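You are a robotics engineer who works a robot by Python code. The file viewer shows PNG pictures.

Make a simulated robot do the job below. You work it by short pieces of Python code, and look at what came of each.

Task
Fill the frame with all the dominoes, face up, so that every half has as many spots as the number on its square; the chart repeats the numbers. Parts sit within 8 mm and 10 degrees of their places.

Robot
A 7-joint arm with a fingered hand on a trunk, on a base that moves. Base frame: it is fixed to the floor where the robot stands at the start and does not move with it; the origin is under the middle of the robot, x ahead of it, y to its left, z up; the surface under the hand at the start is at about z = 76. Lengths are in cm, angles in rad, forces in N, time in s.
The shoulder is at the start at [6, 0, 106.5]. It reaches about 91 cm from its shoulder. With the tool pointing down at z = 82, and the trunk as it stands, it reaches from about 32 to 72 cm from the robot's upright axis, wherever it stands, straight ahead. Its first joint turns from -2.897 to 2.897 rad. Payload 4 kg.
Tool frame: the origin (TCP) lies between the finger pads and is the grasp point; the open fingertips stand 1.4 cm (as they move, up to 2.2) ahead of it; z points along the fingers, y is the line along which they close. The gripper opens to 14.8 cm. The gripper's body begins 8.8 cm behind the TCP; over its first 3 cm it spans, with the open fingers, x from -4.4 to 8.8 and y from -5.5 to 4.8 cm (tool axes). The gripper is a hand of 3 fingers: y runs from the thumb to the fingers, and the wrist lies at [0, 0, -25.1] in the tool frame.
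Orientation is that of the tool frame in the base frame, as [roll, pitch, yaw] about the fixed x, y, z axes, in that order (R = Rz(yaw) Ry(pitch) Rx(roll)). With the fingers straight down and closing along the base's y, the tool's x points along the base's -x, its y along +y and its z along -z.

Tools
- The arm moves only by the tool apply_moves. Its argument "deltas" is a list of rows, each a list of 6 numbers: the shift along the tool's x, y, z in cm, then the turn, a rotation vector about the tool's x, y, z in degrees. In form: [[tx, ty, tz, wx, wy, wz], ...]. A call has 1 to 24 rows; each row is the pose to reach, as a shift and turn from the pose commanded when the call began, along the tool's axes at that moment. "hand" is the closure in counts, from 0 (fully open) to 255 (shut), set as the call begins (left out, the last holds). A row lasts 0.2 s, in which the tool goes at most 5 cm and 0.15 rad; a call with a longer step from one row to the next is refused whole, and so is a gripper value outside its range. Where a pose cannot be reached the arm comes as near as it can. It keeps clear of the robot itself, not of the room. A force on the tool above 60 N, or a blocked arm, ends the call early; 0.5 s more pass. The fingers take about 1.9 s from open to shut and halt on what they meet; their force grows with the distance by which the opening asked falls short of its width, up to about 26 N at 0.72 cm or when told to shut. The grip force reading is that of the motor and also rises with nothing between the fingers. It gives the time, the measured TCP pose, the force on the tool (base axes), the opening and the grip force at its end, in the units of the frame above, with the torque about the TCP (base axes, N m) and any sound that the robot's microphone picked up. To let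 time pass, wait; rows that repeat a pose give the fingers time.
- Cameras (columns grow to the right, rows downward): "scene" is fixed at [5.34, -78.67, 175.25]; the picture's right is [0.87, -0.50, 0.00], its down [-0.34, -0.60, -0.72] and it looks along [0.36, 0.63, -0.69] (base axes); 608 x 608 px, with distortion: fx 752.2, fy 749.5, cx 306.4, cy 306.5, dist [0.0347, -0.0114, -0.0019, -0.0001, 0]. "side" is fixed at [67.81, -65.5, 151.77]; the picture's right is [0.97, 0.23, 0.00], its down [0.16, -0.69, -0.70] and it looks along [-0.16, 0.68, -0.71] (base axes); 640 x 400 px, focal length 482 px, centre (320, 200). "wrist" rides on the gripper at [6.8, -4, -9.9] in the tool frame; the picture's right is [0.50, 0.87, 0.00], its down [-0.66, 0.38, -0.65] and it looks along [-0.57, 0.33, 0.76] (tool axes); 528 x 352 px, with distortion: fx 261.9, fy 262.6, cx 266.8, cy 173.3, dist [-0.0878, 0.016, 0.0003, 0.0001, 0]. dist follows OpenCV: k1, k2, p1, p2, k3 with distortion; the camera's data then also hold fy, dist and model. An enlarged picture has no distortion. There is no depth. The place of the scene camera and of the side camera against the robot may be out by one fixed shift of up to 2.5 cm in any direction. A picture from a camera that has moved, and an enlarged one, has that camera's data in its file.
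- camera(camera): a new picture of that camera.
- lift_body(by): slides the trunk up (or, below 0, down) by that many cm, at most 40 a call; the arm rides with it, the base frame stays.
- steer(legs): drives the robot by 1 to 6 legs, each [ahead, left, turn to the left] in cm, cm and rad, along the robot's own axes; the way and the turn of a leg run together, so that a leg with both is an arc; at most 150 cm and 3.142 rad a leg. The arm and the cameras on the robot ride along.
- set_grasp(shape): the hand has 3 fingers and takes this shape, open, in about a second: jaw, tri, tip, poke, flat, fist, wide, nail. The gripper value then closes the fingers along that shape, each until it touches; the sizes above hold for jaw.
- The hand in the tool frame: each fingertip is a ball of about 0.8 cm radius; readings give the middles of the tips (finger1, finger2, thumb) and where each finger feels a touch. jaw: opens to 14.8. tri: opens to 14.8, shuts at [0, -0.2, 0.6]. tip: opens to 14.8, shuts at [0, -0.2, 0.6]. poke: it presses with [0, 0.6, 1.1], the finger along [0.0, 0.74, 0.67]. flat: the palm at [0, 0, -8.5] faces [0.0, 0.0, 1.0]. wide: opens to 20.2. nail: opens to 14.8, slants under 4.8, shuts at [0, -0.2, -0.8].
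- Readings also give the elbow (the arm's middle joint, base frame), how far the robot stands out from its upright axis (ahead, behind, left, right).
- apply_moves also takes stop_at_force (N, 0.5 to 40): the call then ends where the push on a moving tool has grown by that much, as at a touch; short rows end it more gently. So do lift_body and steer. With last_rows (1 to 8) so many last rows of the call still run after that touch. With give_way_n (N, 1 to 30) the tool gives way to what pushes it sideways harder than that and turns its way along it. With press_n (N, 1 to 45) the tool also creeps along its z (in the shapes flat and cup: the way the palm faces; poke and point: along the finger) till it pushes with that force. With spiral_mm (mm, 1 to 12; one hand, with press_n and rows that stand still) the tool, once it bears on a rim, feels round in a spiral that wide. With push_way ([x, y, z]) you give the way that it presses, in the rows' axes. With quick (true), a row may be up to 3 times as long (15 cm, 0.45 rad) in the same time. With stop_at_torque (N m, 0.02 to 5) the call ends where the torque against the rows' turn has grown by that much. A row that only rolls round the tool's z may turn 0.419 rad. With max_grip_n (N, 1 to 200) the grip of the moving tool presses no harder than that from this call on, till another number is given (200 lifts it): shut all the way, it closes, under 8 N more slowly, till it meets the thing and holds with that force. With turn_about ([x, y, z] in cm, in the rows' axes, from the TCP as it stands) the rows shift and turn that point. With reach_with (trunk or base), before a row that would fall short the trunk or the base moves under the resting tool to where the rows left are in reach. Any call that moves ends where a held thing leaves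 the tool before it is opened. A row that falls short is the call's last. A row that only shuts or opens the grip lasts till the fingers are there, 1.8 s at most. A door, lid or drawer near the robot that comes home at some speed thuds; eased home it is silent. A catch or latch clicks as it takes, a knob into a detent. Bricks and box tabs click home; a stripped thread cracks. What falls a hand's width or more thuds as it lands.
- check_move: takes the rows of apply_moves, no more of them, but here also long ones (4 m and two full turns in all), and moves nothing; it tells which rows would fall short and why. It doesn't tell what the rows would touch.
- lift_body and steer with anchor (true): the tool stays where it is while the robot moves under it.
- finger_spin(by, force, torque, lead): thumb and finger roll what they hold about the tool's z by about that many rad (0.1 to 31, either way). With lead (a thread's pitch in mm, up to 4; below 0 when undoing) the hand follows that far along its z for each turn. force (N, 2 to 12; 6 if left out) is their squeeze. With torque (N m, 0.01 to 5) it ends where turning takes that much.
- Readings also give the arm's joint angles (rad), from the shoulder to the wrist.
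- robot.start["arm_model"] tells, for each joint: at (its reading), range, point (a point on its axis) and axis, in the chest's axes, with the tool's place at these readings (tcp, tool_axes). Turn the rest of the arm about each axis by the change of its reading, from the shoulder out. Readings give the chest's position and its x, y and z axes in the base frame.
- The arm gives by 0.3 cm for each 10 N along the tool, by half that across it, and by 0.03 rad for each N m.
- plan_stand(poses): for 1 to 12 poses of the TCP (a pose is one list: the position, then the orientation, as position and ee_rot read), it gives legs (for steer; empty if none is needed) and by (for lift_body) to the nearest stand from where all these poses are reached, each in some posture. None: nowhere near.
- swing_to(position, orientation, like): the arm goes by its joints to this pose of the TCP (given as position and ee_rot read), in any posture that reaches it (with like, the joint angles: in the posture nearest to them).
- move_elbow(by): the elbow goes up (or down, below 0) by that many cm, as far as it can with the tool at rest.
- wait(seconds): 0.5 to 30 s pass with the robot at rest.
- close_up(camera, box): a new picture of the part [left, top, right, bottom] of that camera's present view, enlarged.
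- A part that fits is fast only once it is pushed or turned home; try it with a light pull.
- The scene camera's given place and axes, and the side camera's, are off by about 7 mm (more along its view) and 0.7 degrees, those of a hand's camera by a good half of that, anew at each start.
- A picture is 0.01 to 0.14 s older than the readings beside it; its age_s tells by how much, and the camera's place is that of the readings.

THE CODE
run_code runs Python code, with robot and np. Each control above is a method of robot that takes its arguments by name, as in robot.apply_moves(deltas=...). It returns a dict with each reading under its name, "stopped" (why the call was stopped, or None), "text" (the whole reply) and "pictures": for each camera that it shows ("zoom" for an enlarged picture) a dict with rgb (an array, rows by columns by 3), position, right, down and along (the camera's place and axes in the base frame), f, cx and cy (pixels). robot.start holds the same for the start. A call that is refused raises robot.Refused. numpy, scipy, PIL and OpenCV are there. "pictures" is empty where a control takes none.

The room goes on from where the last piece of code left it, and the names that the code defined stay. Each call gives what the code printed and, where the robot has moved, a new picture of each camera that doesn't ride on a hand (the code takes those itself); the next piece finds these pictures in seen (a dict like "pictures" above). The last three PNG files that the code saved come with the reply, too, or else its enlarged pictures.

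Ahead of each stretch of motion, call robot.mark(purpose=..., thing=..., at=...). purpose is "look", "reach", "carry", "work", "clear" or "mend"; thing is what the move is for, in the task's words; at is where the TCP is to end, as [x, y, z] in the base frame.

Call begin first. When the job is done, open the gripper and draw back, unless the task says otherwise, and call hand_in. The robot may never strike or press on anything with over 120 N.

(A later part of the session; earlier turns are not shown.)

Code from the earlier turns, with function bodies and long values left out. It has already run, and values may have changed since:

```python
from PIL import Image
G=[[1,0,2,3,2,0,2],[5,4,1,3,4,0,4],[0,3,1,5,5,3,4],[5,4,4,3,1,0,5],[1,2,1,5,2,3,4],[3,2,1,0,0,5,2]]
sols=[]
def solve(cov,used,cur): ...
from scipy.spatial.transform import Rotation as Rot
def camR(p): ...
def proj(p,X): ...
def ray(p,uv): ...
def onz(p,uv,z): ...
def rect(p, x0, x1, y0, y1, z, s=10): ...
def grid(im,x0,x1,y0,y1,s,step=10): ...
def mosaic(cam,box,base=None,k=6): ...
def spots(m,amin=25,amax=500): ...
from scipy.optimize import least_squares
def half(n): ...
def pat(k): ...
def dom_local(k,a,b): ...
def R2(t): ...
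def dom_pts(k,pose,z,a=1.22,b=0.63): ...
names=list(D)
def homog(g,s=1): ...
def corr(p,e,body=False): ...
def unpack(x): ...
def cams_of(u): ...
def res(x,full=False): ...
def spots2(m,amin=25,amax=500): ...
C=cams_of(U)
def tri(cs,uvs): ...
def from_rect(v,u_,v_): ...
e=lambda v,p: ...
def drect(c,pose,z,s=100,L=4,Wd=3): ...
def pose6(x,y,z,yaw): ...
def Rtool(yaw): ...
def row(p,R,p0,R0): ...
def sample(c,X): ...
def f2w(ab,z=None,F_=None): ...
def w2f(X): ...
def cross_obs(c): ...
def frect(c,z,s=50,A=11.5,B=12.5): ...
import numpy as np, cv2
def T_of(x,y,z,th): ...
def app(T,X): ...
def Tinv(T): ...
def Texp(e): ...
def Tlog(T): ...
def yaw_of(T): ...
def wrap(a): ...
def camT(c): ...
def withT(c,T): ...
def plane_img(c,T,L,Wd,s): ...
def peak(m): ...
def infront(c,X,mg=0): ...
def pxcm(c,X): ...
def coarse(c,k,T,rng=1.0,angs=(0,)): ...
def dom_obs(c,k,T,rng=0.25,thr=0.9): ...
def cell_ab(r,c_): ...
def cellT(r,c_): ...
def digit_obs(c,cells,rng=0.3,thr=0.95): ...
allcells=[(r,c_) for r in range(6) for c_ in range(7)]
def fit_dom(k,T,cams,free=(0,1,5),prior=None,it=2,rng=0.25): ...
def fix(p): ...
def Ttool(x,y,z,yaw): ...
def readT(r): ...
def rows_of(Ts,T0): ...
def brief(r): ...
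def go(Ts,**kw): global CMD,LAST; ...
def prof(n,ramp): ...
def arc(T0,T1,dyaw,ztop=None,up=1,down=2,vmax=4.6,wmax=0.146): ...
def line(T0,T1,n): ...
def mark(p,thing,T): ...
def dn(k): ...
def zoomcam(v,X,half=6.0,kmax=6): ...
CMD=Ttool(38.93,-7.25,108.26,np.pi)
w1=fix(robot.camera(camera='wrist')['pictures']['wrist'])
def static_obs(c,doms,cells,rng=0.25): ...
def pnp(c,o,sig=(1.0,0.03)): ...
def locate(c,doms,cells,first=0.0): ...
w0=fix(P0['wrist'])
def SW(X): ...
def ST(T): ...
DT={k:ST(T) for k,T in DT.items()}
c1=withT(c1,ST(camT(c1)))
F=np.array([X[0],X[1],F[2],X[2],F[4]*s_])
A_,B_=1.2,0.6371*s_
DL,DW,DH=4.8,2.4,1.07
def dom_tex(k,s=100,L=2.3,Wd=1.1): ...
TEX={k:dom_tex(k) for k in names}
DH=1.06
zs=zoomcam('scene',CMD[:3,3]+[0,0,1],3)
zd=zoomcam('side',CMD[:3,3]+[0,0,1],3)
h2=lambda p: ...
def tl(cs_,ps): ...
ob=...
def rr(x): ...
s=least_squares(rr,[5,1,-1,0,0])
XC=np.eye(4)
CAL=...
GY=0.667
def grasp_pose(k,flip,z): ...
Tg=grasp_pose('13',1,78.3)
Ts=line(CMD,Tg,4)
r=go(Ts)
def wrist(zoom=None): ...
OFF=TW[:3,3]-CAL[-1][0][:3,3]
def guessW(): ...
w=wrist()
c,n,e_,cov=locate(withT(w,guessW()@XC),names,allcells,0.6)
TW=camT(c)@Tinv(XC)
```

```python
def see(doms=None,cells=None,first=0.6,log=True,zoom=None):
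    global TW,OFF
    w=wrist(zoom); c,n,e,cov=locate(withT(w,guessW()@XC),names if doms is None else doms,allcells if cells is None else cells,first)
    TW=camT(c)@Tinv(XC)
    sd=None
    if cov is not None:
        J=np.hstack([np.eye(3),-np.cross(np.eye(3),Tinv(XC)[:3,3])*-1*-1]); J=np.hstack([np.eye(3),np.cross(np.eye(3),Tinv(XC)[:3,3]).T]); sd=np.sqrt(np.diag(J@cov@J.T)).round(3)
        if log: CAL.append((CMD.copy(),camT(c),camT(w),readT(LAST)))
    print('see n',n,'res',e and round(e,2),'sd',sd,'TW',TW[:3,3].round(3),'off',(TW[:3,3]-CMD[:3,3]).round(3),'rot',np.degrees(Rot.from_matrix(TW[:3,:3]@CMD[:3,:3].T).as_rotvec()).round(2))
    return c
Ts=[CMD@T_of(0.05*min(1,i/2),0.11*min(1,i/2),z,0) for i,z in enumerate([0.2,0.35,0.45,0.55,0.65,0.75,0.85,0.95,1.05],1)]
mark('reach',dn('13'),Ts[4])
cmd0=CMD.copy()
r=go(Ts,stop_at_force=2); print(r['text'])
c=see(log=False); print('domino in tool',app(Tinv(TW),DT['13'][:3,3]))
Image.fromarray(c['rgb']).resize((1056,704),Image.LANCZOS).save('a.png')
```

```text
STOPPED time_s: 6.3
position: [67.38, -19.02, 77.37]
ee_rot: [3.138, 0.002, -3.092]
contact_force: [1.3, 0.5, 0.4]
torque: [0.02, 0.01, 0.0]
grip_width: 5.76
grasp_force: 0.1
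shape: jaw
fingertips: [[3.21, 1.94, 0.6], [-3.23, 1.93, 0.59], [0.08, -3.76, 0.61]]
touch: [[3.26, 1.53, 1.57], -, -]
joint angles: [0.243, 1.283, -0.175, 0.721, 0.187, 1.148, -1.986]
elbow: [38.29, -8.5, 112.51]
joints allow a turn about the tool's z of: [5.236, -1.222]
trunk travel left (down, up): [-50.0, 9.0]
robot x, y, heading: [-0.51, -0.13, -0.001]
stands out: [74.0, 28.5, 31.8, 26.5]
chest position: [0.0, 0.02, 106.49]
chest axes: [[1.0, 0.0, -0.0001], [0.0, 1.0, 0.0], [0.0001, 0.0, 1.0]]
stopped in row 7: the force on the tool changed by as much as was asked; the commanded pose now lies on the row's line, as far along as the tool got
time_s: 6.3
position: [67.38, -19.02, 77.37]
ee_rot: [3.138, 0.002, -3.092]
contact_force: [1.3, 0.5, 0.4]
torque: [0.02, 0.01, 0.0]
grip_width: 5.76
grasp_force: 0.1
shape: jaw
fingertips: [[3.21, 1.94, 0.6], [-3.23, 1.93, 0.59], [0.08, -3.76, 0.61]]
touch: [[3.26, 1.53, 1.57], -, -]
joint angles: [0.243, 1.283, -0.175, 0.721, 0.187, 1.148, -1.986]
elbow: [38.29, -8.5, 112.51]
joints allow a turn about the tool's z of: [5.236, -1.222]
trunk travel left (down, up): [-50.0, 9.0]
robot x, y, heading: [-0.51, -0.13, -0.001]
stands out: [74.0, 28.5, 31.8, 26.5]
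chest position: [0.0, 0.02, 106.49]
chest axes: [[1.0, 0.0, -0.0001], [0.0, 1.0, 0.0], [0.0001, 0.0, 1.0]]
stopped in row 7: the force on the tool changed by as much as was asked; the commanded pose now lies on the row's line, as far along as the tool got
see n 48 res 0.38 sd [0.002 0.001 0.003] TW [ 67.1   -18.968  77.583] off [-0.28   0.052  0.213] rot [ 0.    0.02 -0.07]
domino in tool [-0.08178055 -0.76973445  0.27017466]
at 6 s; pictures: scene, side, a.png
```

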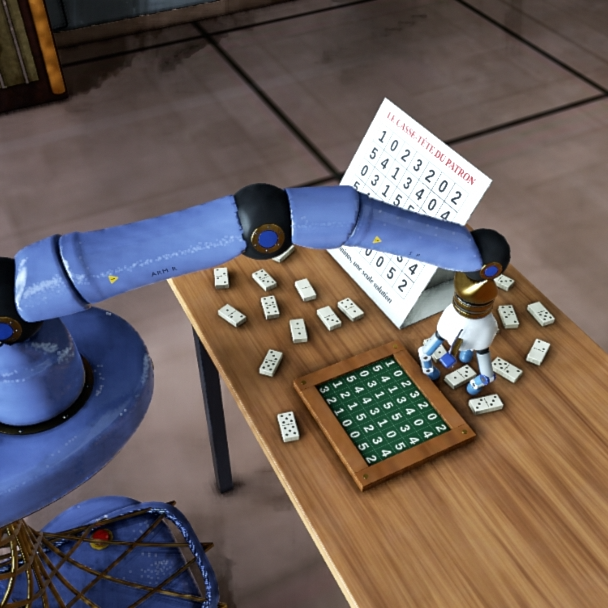

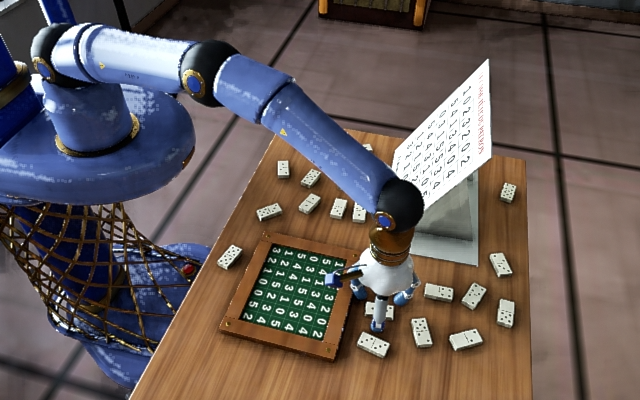

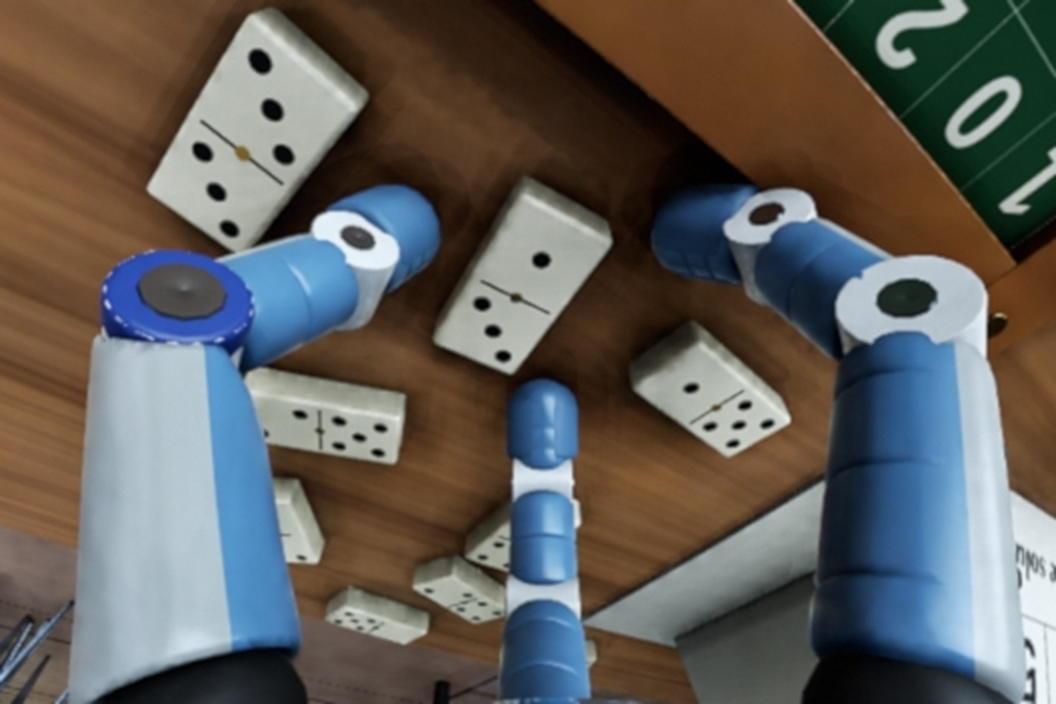

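```python
XC[2,3]=-9.95
CMD=cmd0@T_of(0.05,0.11,0.75,0)
TW=camT(c)@Tinv(XC); d=app(Tinv(TW),DT['13'][:3,3]); print(d)
Tg=CMD@T_of(d[0],d[1]+GY,d[2]-0.57,0)
mark('reach',dn('13'),Tg)
r=go([Tg]); print(brief(r)); c=see(); print('domino in tool',app(Tinv(TW),DT['13'][:3,3]))
r=go([CMD.copy()],hand=255,max_grip_n=8); print(r['text'])
others=[k for k in names if k!='13']
c=see(others)
def held(k,c,T,free=(0,1,2,3,4,5),fixed=True,rng=0.6):
    T2,sc_=coarse(c,k,T,rng,np.radians([-6,-3,0,3,6])); T=T if T2 is None else T2
    T,n,e=fit_dom(k,T,[c],(0,1,5)); cams=[c]
    if fixed: cams+=[zoomcam(v,T[:3,3],3) for v in('scene','side')]
    T,n,e=fit_dom(k,T,cams,free,it=3)
    H=Tinv(TW)@T
    print('held',k,n,round(e,2),'W',T[:3,3].round(3),'yaw',round(np.degrees(yaw_of(T)),2),'tilt',np.degrees(T[:2,2]).round(2),'| in tool',H[:3,3].round(3),round(np.degrees(yaw_of(H)),2))
    return T,cams
T13,cams=held('13',c,DT['13'])
Image.fromarray(c['rgb']).resize((1056,704),Image.LANCZOS).save('a.png')
Image.fromarray(cams[1]['rgb']).save('b.png'); Image.fromarray(cams[2]['rgb']).save('c.png')
```

```text
[-0.08178055 -0.76973445  0.32017466]
{'stopped': None, 'time_s': 7.0, 'position': [67.48, -19.22, 77.84], 'ee_rot': [3.14, 0.002, -3.092], 'contact_force': [0.6, -0.7, -0.4], 'grip_width': 5.76, 'grasp_force': 0.1}
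see n 47 res 0.43 sd [0.002 0.002 0.003] TW [ 67.149 -19.126  77.886] off [-0.296  0.026  0.107] rot [ 0.14 -0.13  0.07]
domino in tool [-0.03956777 -0.61040833  0.57490253]
time_s: 8.5
position: [67.48, -19.21, 77.87]
ee_rot: [3.14, 0.002, -3.092]
contact_force: [-0.5, 0.5, 0.0]
mean force: [-0.23, 0.05, 0.31]
torque: [0.02, 0.01, 0.0]
grip_width: 3.07
grasp_force: 2.3
shape: jaw
fingertips: [[1.93, 1.25, 0.68], [-2.32, 1.22, 0.64], [-0.05, -2.47, 0.58]]
touch: [[1.95, 0.53, 0.71], -, [-0.01, -1.85, 0.73]]
joint angles: [0.244, 1.283, -0.175, 0.714, 0.185, 1.155, -1.988]
elbow: [38.29, -8.66, 112.55]
joints allow a turn about the tool's z of: [5.236, -1.222]
trunk travel left (down, up): [-50.0, 9.0]
robot x, y, heading: [-0.51, -0.13, -0.001]
stands out: [73.5, 28.5, 31.8, 26.1]
chest position: [0.0, 0.02, 106.49]
chest axes: [[1.0, 0.0, -0.0001], [0.0, 1.0, 0.0], [0.0001, 0.0, 1.0]]
see n 38 res 0.37 sd [0.003 0.002 0.003] TW [ 67.144 -19.122  77.92 ] off [-0.301  0.03   0.141] rot [ 0.16 -0.12  0.09]
held 13 [7, 5, 2] 1.08 W [ 67.255 -19.796  77.314] yaw 2.94 tilt [ 0.   -0.14] | in tool [-0.076 -0.68   0.604] 179.84
at 8 s; pictures: scene, side, a.png, b.png, c.png
```

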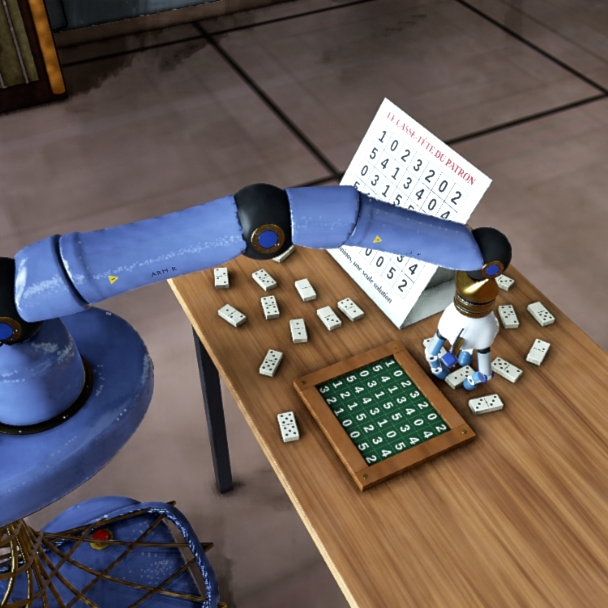

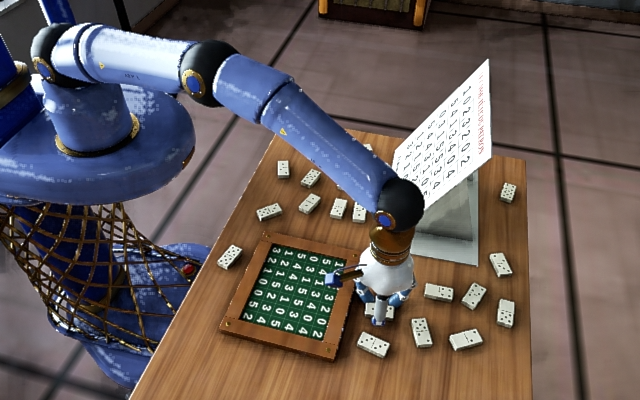

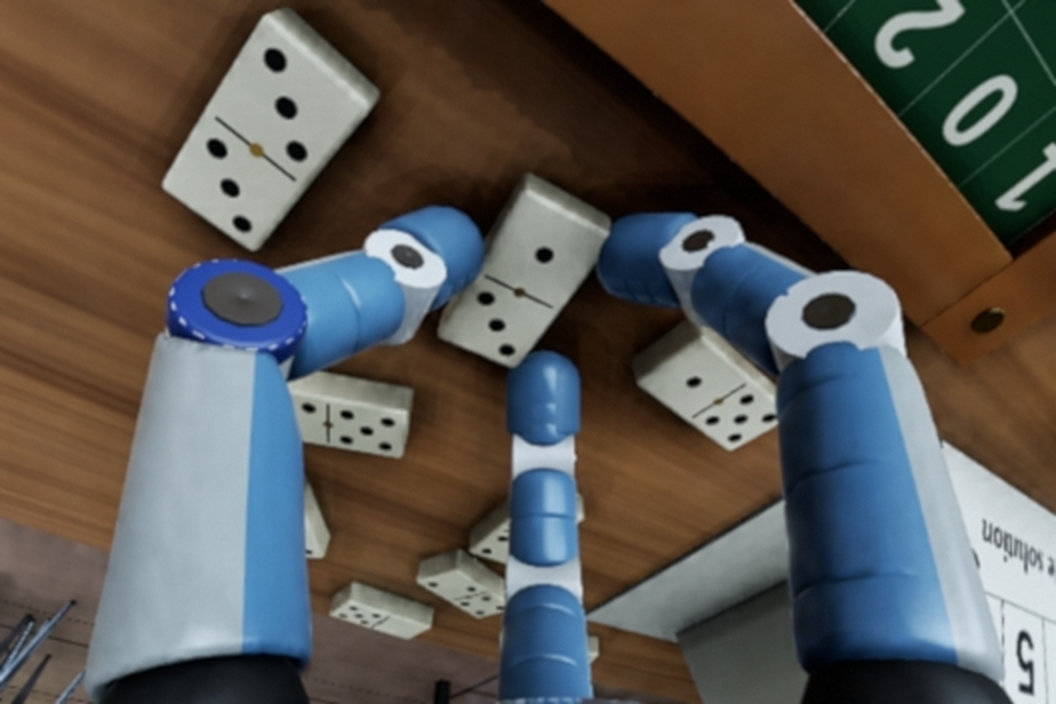

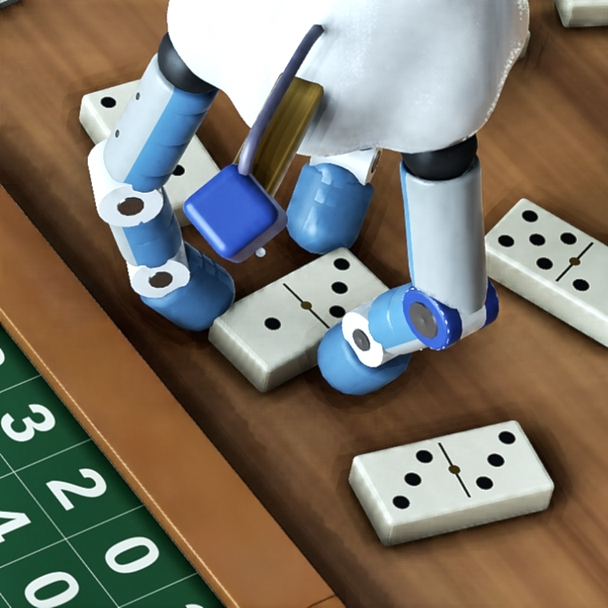

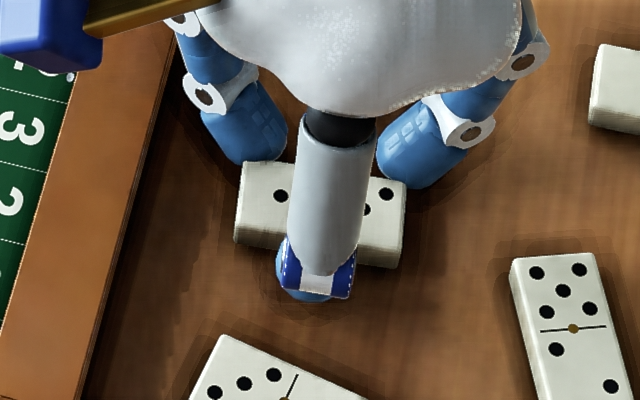

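```python
SLOT={}
for kk,a,b in sols[0]:
    k='%d%d'%kk; lo,hi=(a,b) if G[a[0]][a[1]]<=G[b[0]][b[1]] else (b,a)
    pl,ph=cell_ab(*lo),cell_ab(*hi); SLOT[k]=dict(ab=(pl+ph)/2,ang=np.arctan2(*(ph-pl)[::-1]),cells=[a,b],vert=a[1]==b[1])
def slotT(k,dab=(0,0),lift=0,flip=0):
    X=f2w(SLOT[k]['ab']+np.array(dab)); return T_of(X[0],X[1],F[3]+DH+lift,F[2]+SLOT[k]['ang']+np.pi*flip)
def run(Ts,**kw):
    st=np.array([Tlog(Tinv(a)@b) for a,b in zip([CMD]+Ts[:-1],Ts)])
    if np.linalg.norm(st[:,3:],axis=1).max()>0.149 or np.linalg.norm(st[:,:3],axis=1).max()>4.95: kw['quick']=True
    t=robot.check_move(deltas=rows_of(Ts,CMD))['text']
    if not t.startswith('every row is in reach'): raise RuntimeError(t)
    return go(Ts,**kw)
def arc24(T0,T1,dyaw,**kw):
    for w_ in(0.146,0.16,0.175,0.19,0.21,0.24):
        Ts=arc(T0,T1,dyaw,wmax=w_,**kw)
        if len(Ts)<=24: return Ts
H=Tinv(TW)@T13
OFF=np.array([-0.25,0.03,0.08])
TD=slotT('13',(0.1,-0.1),0.95)
Tg=TD@Tinv(H); Tg=Ttool(*(Tg[:3,3]-OFF),yaw_of(Tg))
dy=wrap(yaw_of(Tg)-yaw_of(CMD)); dy=dy-2*np.pi if dy>0 else dy
Ts=arc24(CMD,Tg,dy,ztop=82.5,up=2,down=1); print(len(Ts),np.degrees(dy),np.array([T[:3,3] for T in Ts]).round(1).tolist())
mark('carry',dn('13'),Tg)
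r=run(Ts); print(r['text'])
c=see(others); T13,cams=held('13',c,TW@H)
Image.fromarray(c['rgb']).resize((1056,704),Image.LANCZOS).save('a.png')
Image.fromarray(cams[1]['rgb']).save('b.png'); Image.fromarray(cams[2]['rgb']).save('c.png')
```

```text
23 -185.2715181317333 [[67.4, -19.2, 78.8], [67.4, -19.2, 80.1], [67.1, -19.0, 81.4], [66.4, -18.8, 82.2], [65.3, -18.4, 82.5], [64.2, -18.0, 82.5], [63.1, -17.7, 82.5], [62.0, -17.3, 82.5], [60.9, -16.9, 82.5], [59.8, -16.5, 82.5], [58.7, -16.1, 82.5], [57.6, -15.8, 82.5], [56.5, -15.4, 82.5], [55.4, -15.0, 82.5], [54.3, -14.6, 82.5], [53.2, -14.2, 82.5], [52.1, -13.9, 82.5], [51.0, -13.5, 82.5], [49.9, -13.1, 82.5], [48.8, -12.7, 82.1], [48.0, -12.5, 81.2], [47.7, -12.4, 80.3], [47.7, -12.4, 79.9]]
Traceback (most recent call last):
  File "code24", line 25, in <module>
    r=run(Ts); print(r['text'])
  File "code24", line 12, in run
    if not t.startswith('every row is in reach'): raise RuntimeError(t)
                                                  ^^^^^^^^^^^^^^^^^^^^^
RuntimeError: would fall short: row 21, 22, 23 (row 21: joint 7 at its end (1 is at the shoulder); short by 0.2 cm and 1.047 rad; another posture of the arm reaches the last pose; with reach_with the robot looks for a place from which the rows are in reach)
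fingertips at the last pose, as now bent (base frame): [[49.6, -13.7, 79.3], [45.4, -13.6, 79.4], [47.8, -9.9, 79.4]]
at 8 s; pictures: scene, side
```

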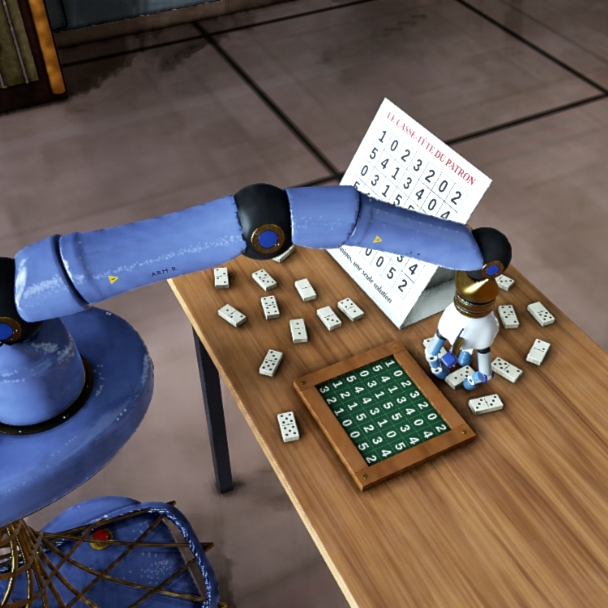

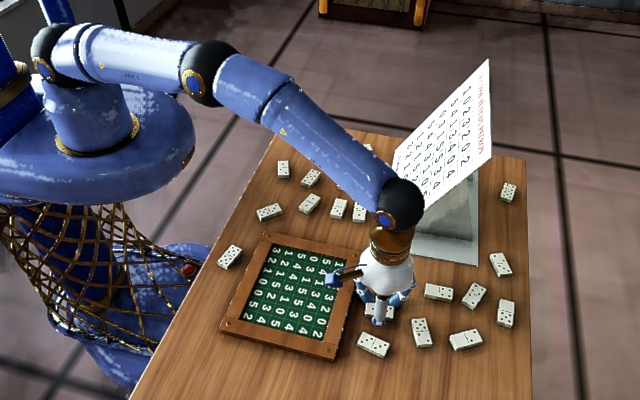

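```python
def rows_of(Ts,T0):
    out=[]; prev=np.zeros(3)
    for T in Ts:
        e=Tlog(Tinv(T0)@T); v=e[3:]; a=np.linalg.norm(v)
        if a>1e-6:
            alt=v*(a-2*np.pi)/a
            if np.linalg.norm(alt-prev)<np.linalg.norm(v-prev): v=alt
        prev=v; out.append([float(q) for q in np.r_[e[:3],np.degrees(v)]])
    return out
print(np.array(rows_of(Ts,CMD))[-5:].round(2))
mark('carry',dn('13'),Tg)
r=run(Ts); print(r['text'])
c=see(others); T13,cams=held('13',c,TW@H)
Image.fromarray(c['rgb']).resize((1056,704),Image.LANCZOS).save('a.png')
Image.fromarray(cams[1]['rgb']).save('b.png'); Image.fromarray(cams[2]['rgb']).save('c.png')
```

```text
[[ 17.27   6.86  -4.72  -0.    -0.   160.62]
 [ 18.35   7.29  -4.35  -0.    -0.   170.33]
 [ 19.09   7.58  -3.44  -0.    -0.   180.04]
 [ 19.39   7.7   -2.54   0.    -0.   185.27]
 [ 19.39   7.7   -2.16   0.    -0.   185.27]]
time_s: 13.4
position: [47.79, -12.36, 80.09]
ee_rot: [-3.141, 0.004, -0.045]
contact_force: [0.2, 0.1, 0.2]
torque: [0.01, -0.03, -0.02]
grip_width: 2.68
grasp_force: 8.1
shape: jaw
fingertips: [[0.97, 1.01, 0.43], [-1.19, 1.09, 0.35], [-0.01, -2.2, 0.7]]
touch: [[0.99, 0.62, 1.34], [-1.2, 0.57, 1.18], [0.06, -1.71, 0.75]]
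joint angles: [-0.333, 0.848, -0.803, 1.929, 0.885, 0.77, 0.627]
elbow: [32.5, 6.42, 126.73]
joints allow a turn about the tool's z of: [2.618, -5.236]
trunk travel left (down, up): [-50.0, 9.0]
robot x, y, heading: [-0.51, -0.13, -0.001]
stands out: [57.4, 28.5, 31.8, 26.1]
chest position: [0.02, 0.04, 106.44]
chest axes: [[1.0, 0.0, -0.0003], [0.0, 1.0, -0.0002], [0.0003, 0.0002, 1.0]]
see n 35 res 0.5 sd [0.004 0.002 0.002] TW [ 47.47  -12.311  80.137] off [-0.245  0.055  0.195] rot [-0.02  0.35 -0.01]
held 13 [3, 1, 2] 0.43 W [ 47.435 -11.768  79.334] yaw 176.69 tilt [ -0.57 -11.67] | in tool [-0.055 -0.541  0.802] -179.28
at 13 s; pictures: scene, side, a.png, b.png, c.png
```

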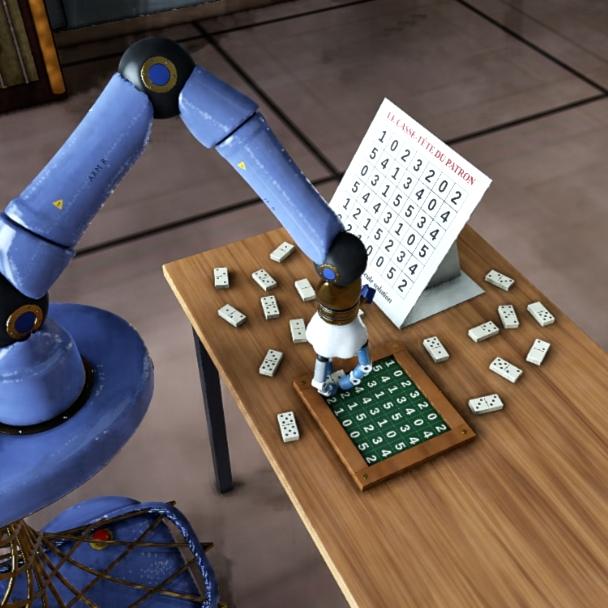

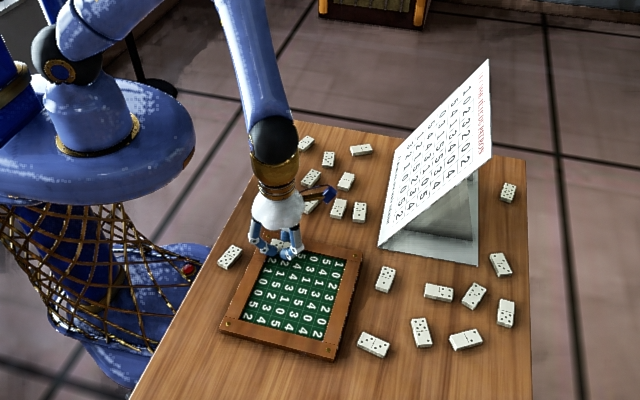

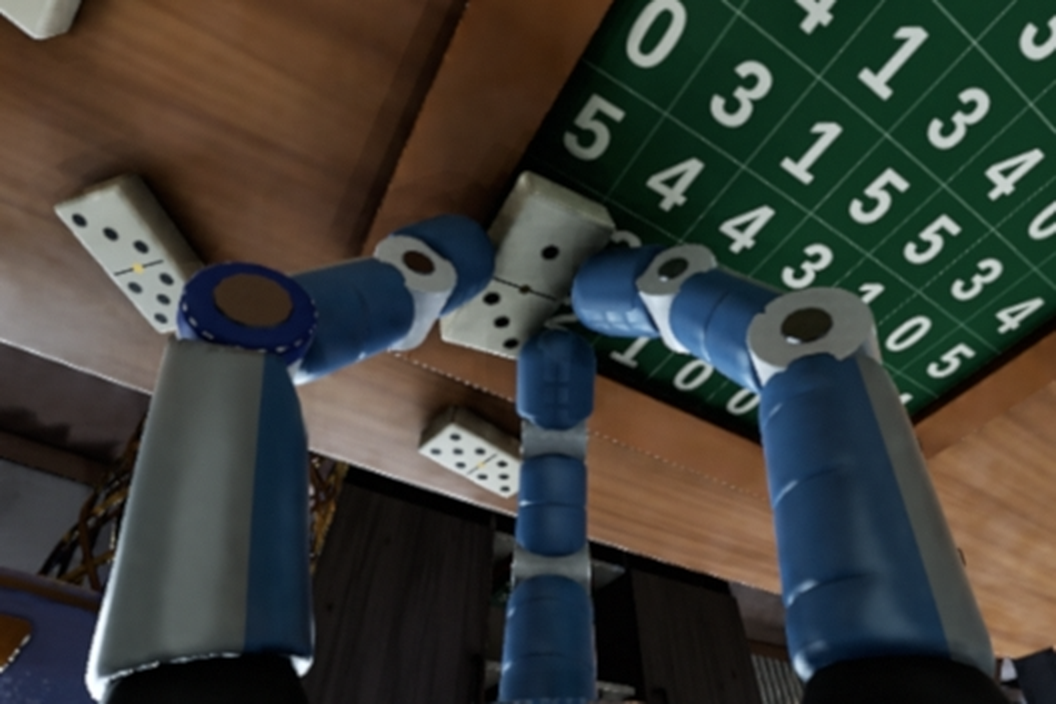

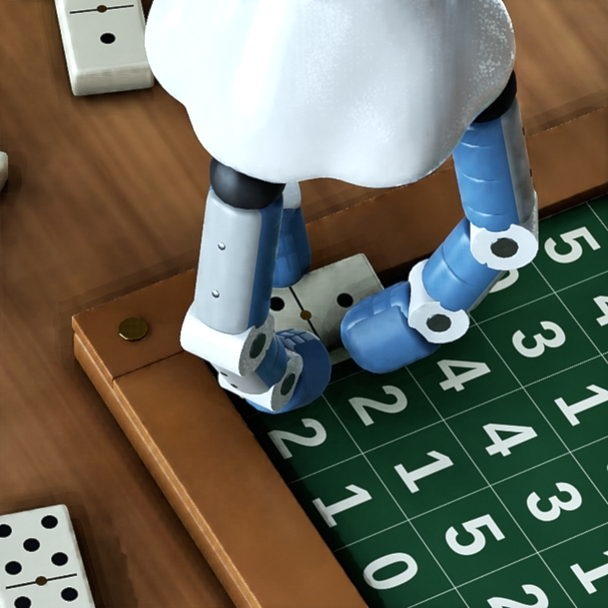

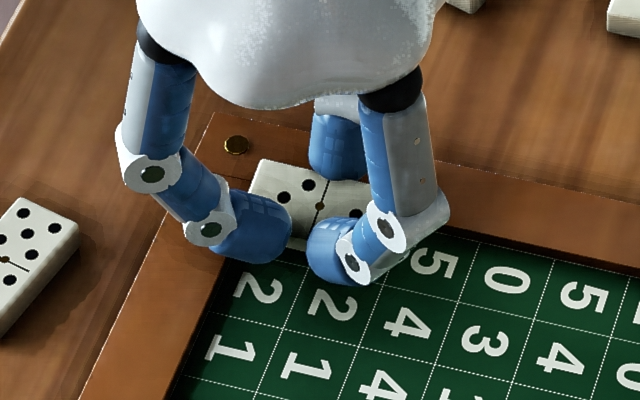

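```python
src=r'''
def dom_obs(c,k,T,rng=0.25,thr=0.88):
    if not infront(c,T[:3,3]): return []
    s=100; ppc=pxcm(c,T[:3,3]); n=int(rng*s)
    im=plane_img(c,T,2.3+n/s,1.1+n/s,s).astype(np.float32); g=im[...,1]
    bl=max(1.0,0.9*s/ppc); t=cv2.GaussianBlur(TEX[k],(0,0),bl,borderType=cv2.BORDER_REPLICATE)
    fs=[(a,b,0.31,1.0) for a,b in dom_local(k,A_,B_)[1:]]+[(0,0,0.28,2.0),(0,0.84,0.22,2.5),(0,-0.84,0.22,2.5)]
    out=[]
    for a,b,h,sg in fs:
        if sg>2 and ppc<14: continue
        cu,cv_=int(round((a+2.3)*s)),int(round((1.1-b)*s)); hh=int(h*s)
        gg=im[...,2] if sg==2 else g
        tt=t[cv_-hh:cv_+hh+1,cu-hh:cu+hh+1]; pi=gg[cv_-hh:cv_+hh+1+2*n,cu-hh:cu+hh+1+2*n]
        p=peak(cv2.matchTemplate(np.ascontiguousarray(pi),tt,cv2.TM_CCOEFF_NORMED))
        if p is None or p[2]<(thr if sg==1 else thr-0.08): continue
        i0,j0=int(round(p[0])),int(round(p[1])); pa=im[cv_-hh+n+j0:cv_+hh+1+n+j0,cu-hh+n+i0:cu+hh+1+n+i0][tt>0.9]
        if len(pa):
            mu=pa.mean(0)
            if mu.min()<35 or mu.min()/mu.max()<0.65 or pa.min(1).std()>0.2*mu.min() or (pa[:,2]>1.35*pa[:,0]+5).mean()>0.02: continue
        out.append((np.array([a,b,0.]),proj(c,app(T,[a+p[0]/s,b-p[1]/s,0])),sg*0.1))
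    return out
WBOX=[180,60,356,177+10]
def wzoom(c): return withT(wrist([178,70,358,190]),camT(c))
def overlay(c,T,k=None,sc=2):
    im=cv2.resize(c['rgb'],None,fx=sc,fy=sc,interpolation=cv2.INTER_CUBIC); im=(255*(im/255.)**0.75).astype(np.uint8).copy()
    q=np.array([[1,1],[1,-1],[-1,-1],[-1,1]])*[DL/2,DW/2]
    for z,col in((0,(255,0,0)),(-DH,(255,200,0))):
        uv=(proj(c,app(T,np.c_[q,np.full(4,z)]))+0.5)*sc-0.5; cv2.polylines(im,[(uv*16).astype(np.int32)],True,col,1,cv2.LINE_AA,4)
    return im
'''
exec(src); open('lib4.py','w').write(src)
cz=wzoom(c)
T13,n,e_=fit_dom('13',T13,[cz]+cams[1:],(0,1,2,3,4,5),it=4); print(n,e_,T13[:3,3].round(3),np.degrees(yaw_of(T13)),np.degrees(T13[:2,2]))
print(w2f(app(T13,np.array([[1,1,-1],[1,-1,-1],[-1,-1,-1],[-1,1,-1]])*[2.4,1.2,DH])).round(3),app(T13,np.array([[1,1,-1],[1,-1,-1],[-1,-1,-1],[-1,1,-1]])*[2.4,1.2,DH])[:,2]-F[3],3*F[4],3.5*F[4])
Image.fromarray(overlay(cz,T13)).save('a.png'); Image.fromarray(overlay(cams[2],T13)).save('b.png')
```

```text
[4, 1, 2] 0.9114047845797163 [ 47.432 -11.759  79.326] 176.94346288762603 [ -0.03115529 -12.03950799]
[[-7.268  6.314]
 [-7.237  8.66 ]
 [-2.437  8.607]
 [-2.469  6.26 ]] [0.65759915 1.16123109 1.10889097 0.60525903] 7.443035674885838 8.683541620700145
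at 13 s; pictures: a.png, b.png
```

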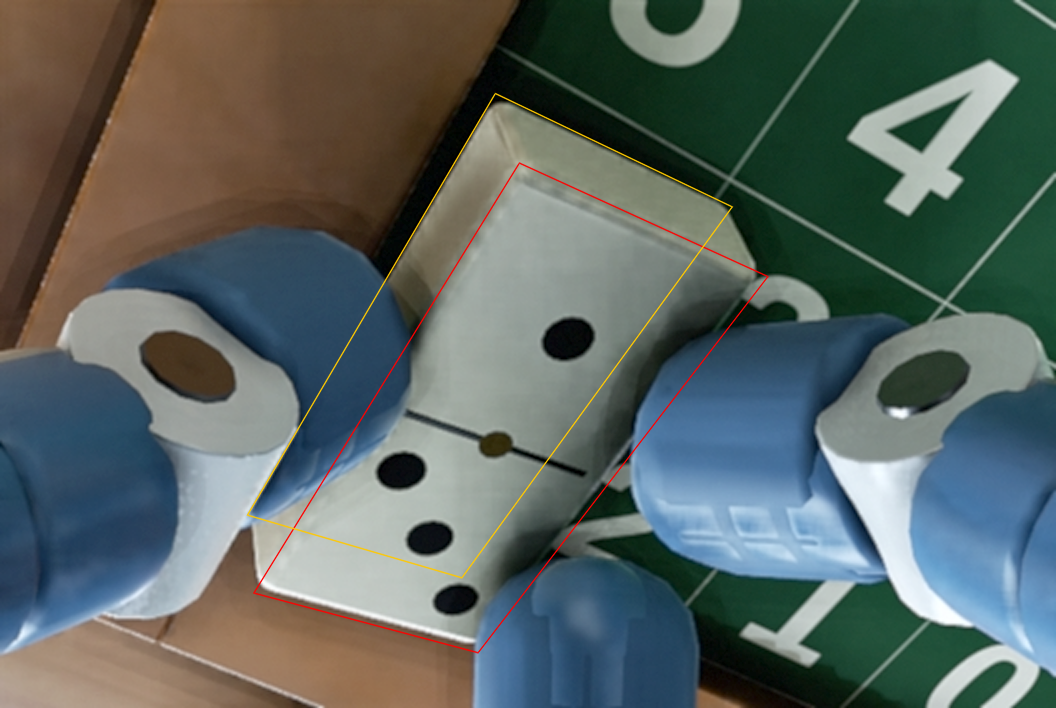

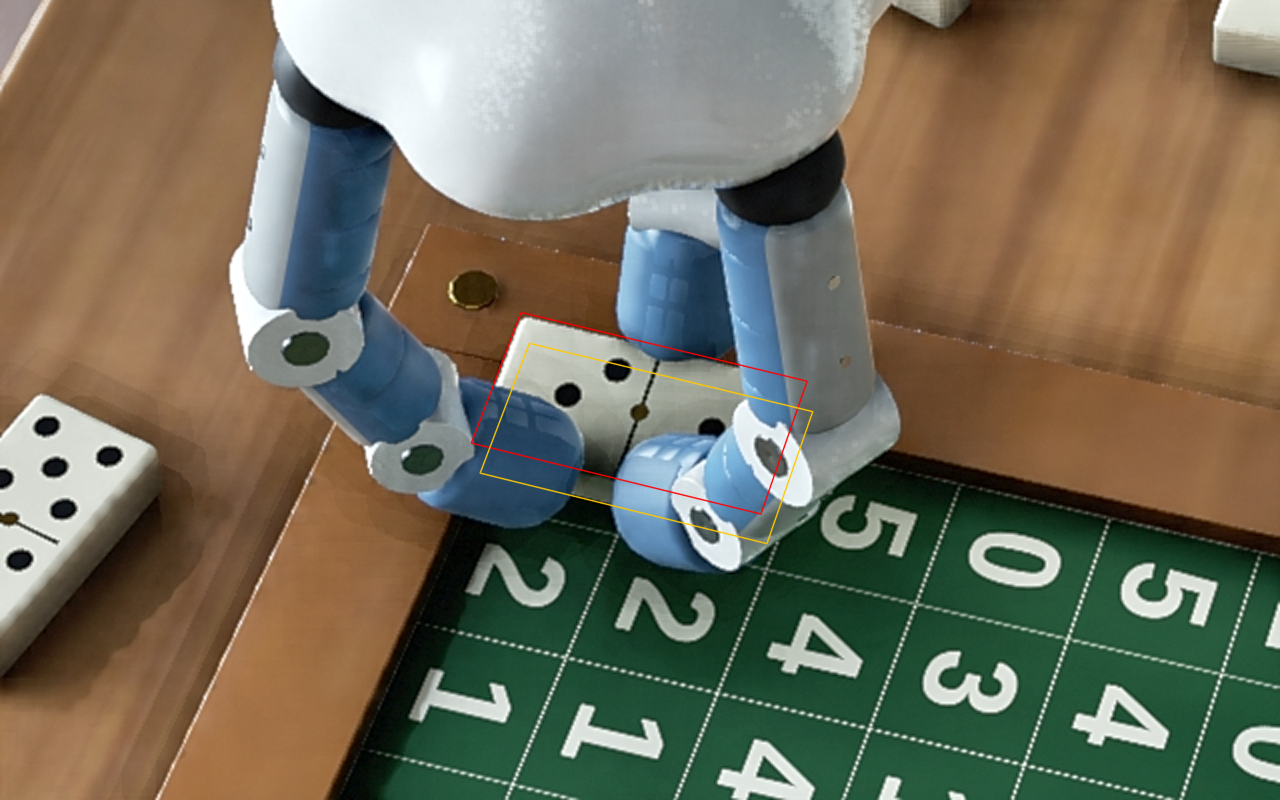

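```python
def shifted(dab,dz,dyaw,about):
    """CMD moved by dab (frame axes), dz and turned about the vertical through the world point 'about'"""
    p=np.array(about)-(TW[:3,3]-CMD[:3,3]); d=R2(F[2])@np.array(dab)
    return T_of(p[0]+d[0],p[1]+d[1],p[2]+dz,dyaw)@T_of(-p[0],-p[1],-p[2],0)@CMD
def bottom(T):
    X=app(T,np.array([[1,1,-1],[1,-1,-1],[-1,-1,-1],[-1,1,-1]])*[2.4,1.2,DH]); return np.c_[w2f(X),X[:,2]-F[3]].round(3)
H=Tinv(TW)@T13
Tg=shifted((-0.08,-0.11),-0.58,np.radians(0.63),T13[:3,3])
mark('carry',dn('13'),Tg)
r=go(line(CMD,Tg,2)); print(brief(r),r['fingertips'],r.get('touch'))
c=see(others); cz=wzoom(c)
T13,cams=held('13',cz,TW@H,rng=0.3); print(bottom(T13))
Image.fromarray(overlay(cz,T13)).save('a.png')
```

```text
{'stopped': None, 'time_s': 14.3, 'position': [47.71, -12.51, 79.4], 'ee_rot': [3.141, 0.003, -0.035], 'contact_force': [0.5, -0.5, 0.1], 'grip_width': 2.68, 'grasp_force': 7.7} [[0.97, 1.01, 0.43], [-1.19, 1.09, 0.35], [-0.01, -2.2, 0.7]] [[0.94, 0.59, 1.23], [-1.1, 0.58, 1.26], [-0.03, -1.76, 0.71]]
see n 33 res 0.38 sd [0.004 0.002 0.002] TW [ 47.409 -12.483  79.547] off [-0.228 -0.011  0.186] rot [-0.02  0.28 -0.03]
held 13 [4, 1, 2] 0.5 W [ 47.364 -11.931  78.735] yaw 177.55 tilt [ -0.   -12.14] | in tool [-0.06  -0.551  0.812] -179.53
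[[-7.317  6.115  0.061]
 [-7.311  8.461  0.569]
 [-2.511  8.458  0.524]
 [-2.517  6.113  0.016]]
at 14 s; pictures: scene, side, a.png
```

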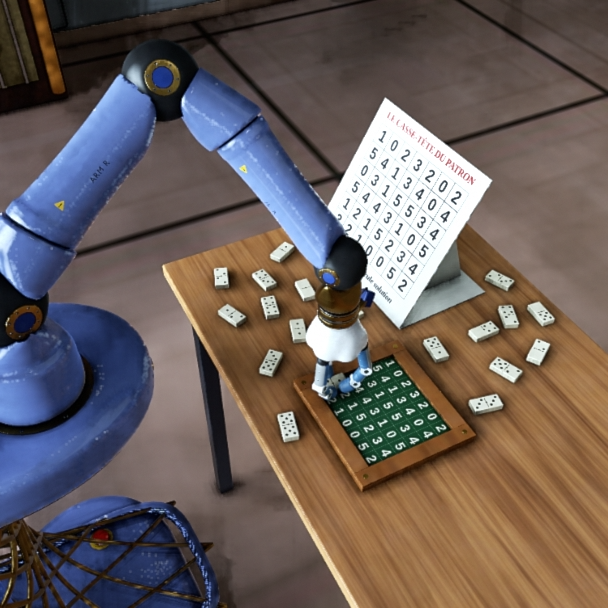

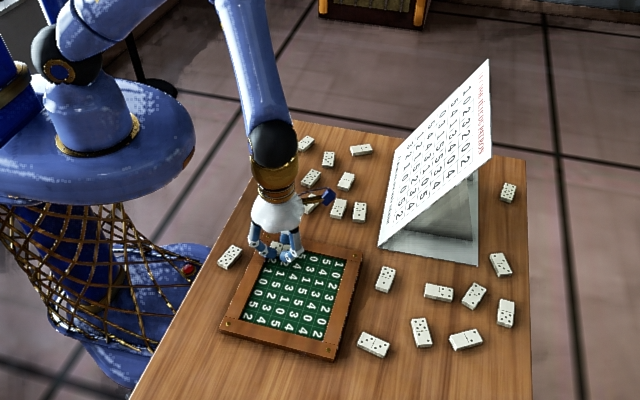

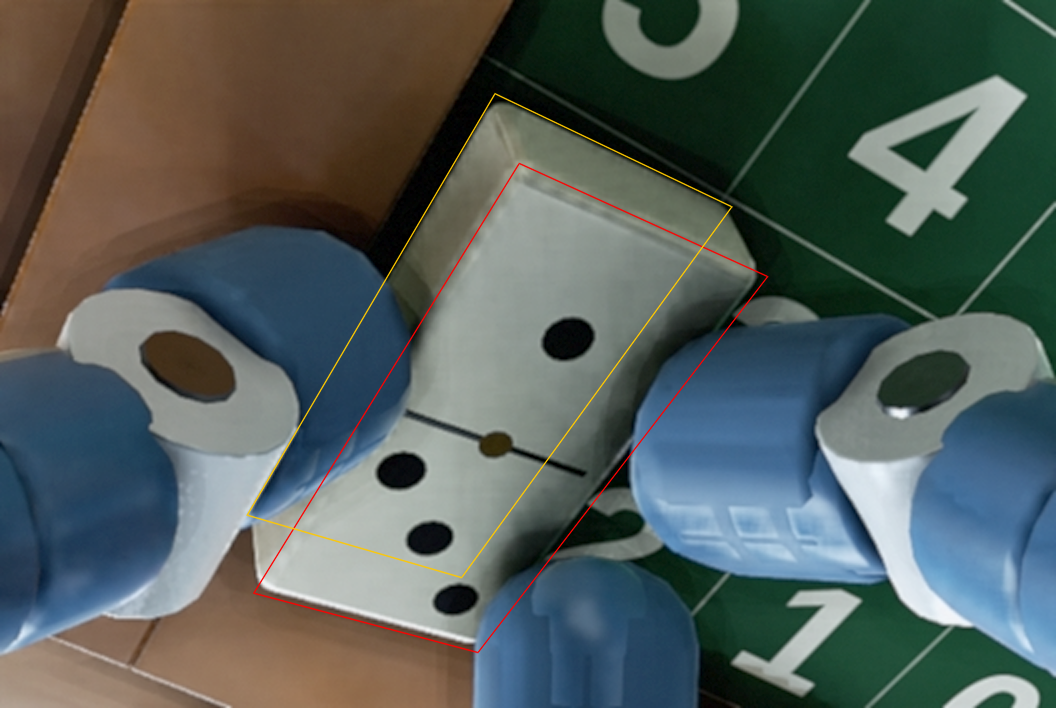

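```python
GB=0.85
def graspB(k,yaw_hint,ztop):
    T=DT[k]; y=yaw_of(T)+np.pi/2
    if abs(wrap(y-yaw_hint))>np.pi/2: y+=np.pi
    return Ttool(T[0,3],T[1,3],T[2,3]+ztop,y)@T_of(0,-GB,0,0)
def toCMD(Tw):
    T=Tw.copy(); T[:3,3]-=OFF; return T
def state(keys,show=True):
    """measure placed dominoes with the fixed cameras"""
    cams=[zoomcam(v,f2w(np.array(ab)),5.5) for v in('scene','side') for ab in STATE_AT]
    for k in keys:
        best=(None,-1)
        T,n,e=fit_dom(k,DT[k],cams,(0,1,2,3,4,5),it=3,rng=0.28)
        tilt=np.degrees(np.hypot(*T[:2,2])); dz=T[2,3]-F[3]-DH
        T2,n,e=fit_dom(k,T_of(T[0,3],T[1,3],F[3]+DH,yaw_of(T)),cams); 
        if n and sum(n)>=3: DT[k]=T2
        d=w2f(DT[k][:3,3])-SLOT[k]['ab']; da=np.degrees(wrap(2*(yaw_of(DT[k])-F[2]-SLOT[k]['ang']))/2)
        if show: print(' ',k,n,round(e,2),'d',d.round(3),'ang %.2f'%da,'dz %.3f tilt %.1f'%(dz,tilt))
    return cams
mark('clear',dn('13'),CMD)
r=go([CMD.copy()],hand=178); print(brief(r),r['fingertips'])
DT['13']=slotT('13',(0.04,-0.12)); placed=['13']
c=see(others); T,n,e_=fit_dom('13',DT['13'],[wzoom(c)],(0,1,2,3,4,5),it=3); print(n,e_,bottom(T))
OFF=np.array([-0.23,0.03,0.16])
Tg=toCMD(graspB('22',np.radians(-22),0.75+0.7))
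Ts=arc24(CMD,Tg,wrap(yaw_of(Tg)-yaw_of(CMD)),ztop=83,up=1,down=1); print(len(Ts))
mark('reach',dn('22'),Tg)
r=run(Ts); print(r['text'])
c=see(); print('domino in tool',app(Tinv(TW),DT['22'][:3,3]))
STATE_AT=[(-4,5)]
cams=state(placed)
Image.fromarray(c['rgb']).resize((1056,704),Image.LANCZOS).save('a.png'); Image.fromarray(overlay(cams[1],DT['13'])).save('b.png')
```

```text
{'stopped': None, 'time_s': 15.2, 'position': [47.7, -12.5, 79.4], 'ee_rot': [3.141, 0.003, -0.035], 'contact_force': [0.6, 0.6, 0.2], 'grip_width': 4.57, 'grasp_force': 0.0} [[2.63, 1.49, 0.64], [-2.69, 1.53, 0.68], [0.03, -3.11, 0.67]]
see n 26 res 0.38 sd [0.005 0.002 0.002] TW [ 47.408 -12.483  79.55 ] off [-0.229 -0.011  0.189] rot [-0.03  0.29  0.  ]
[7] 0.37977004131993425 [[-7.287  5.917  0.054]
 [-7.272  8.317  0.055]
 [-2.472  8.288  0.06 ]
 [-2.487  5.888  0.058]]
12
time_s: 18.0
position: [43.77, 22.56, 78.63]
ee_rot: [3.142, 0.004, -0.388]
contact_force: [0.8, 0.1, -0.3]
torque: [0.01, 0.01, 0.0]
grip_width: 4.53
grasp_force: 0.1
shape: jaw
fingertips: [[2.68, 1.51, 0.53], [-2.72, 1.55, 0.66], [0.03, -3.11, 0.67]]
joint angles: [-1.176, 0.913, -0.836, 1.911, 0.976, 0.794, 1.735]
elbow: [19.24, 25.07, 125.04]
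joints allow a turn about the tool's z of: [1.396, -6.283]
trunk travel left (down, up): [-50.0, 9.0]
robot x, y, heading: [-0.51, -0.13, -0.001]
stands out: [54.5, 28.5, 32.3, 26.1]
chest position: [0.0, 0.03, 106.44]
chest axes: [[1.0, 0.0, -0.0002], [0.0, 1.0, -0.0001], [0.0002, 0.0001, 1.0]]
see n 18 res 0.34 sd [0.003 0.004 0.009] TW [43.448 22.575 78.78 ] off [-0.3    0.085  0.18 ] rot [ 0.1   0.3  -0.09]
domino in tool [0.09492841 0.87340855 1.46960482]
  13 [7, 7] 3.55 d [ 0.084 -0.324] ang -0.38 dz 0.048 tilt 0.0
at 18 s; pictures: scene, side, a.png, b.png
```

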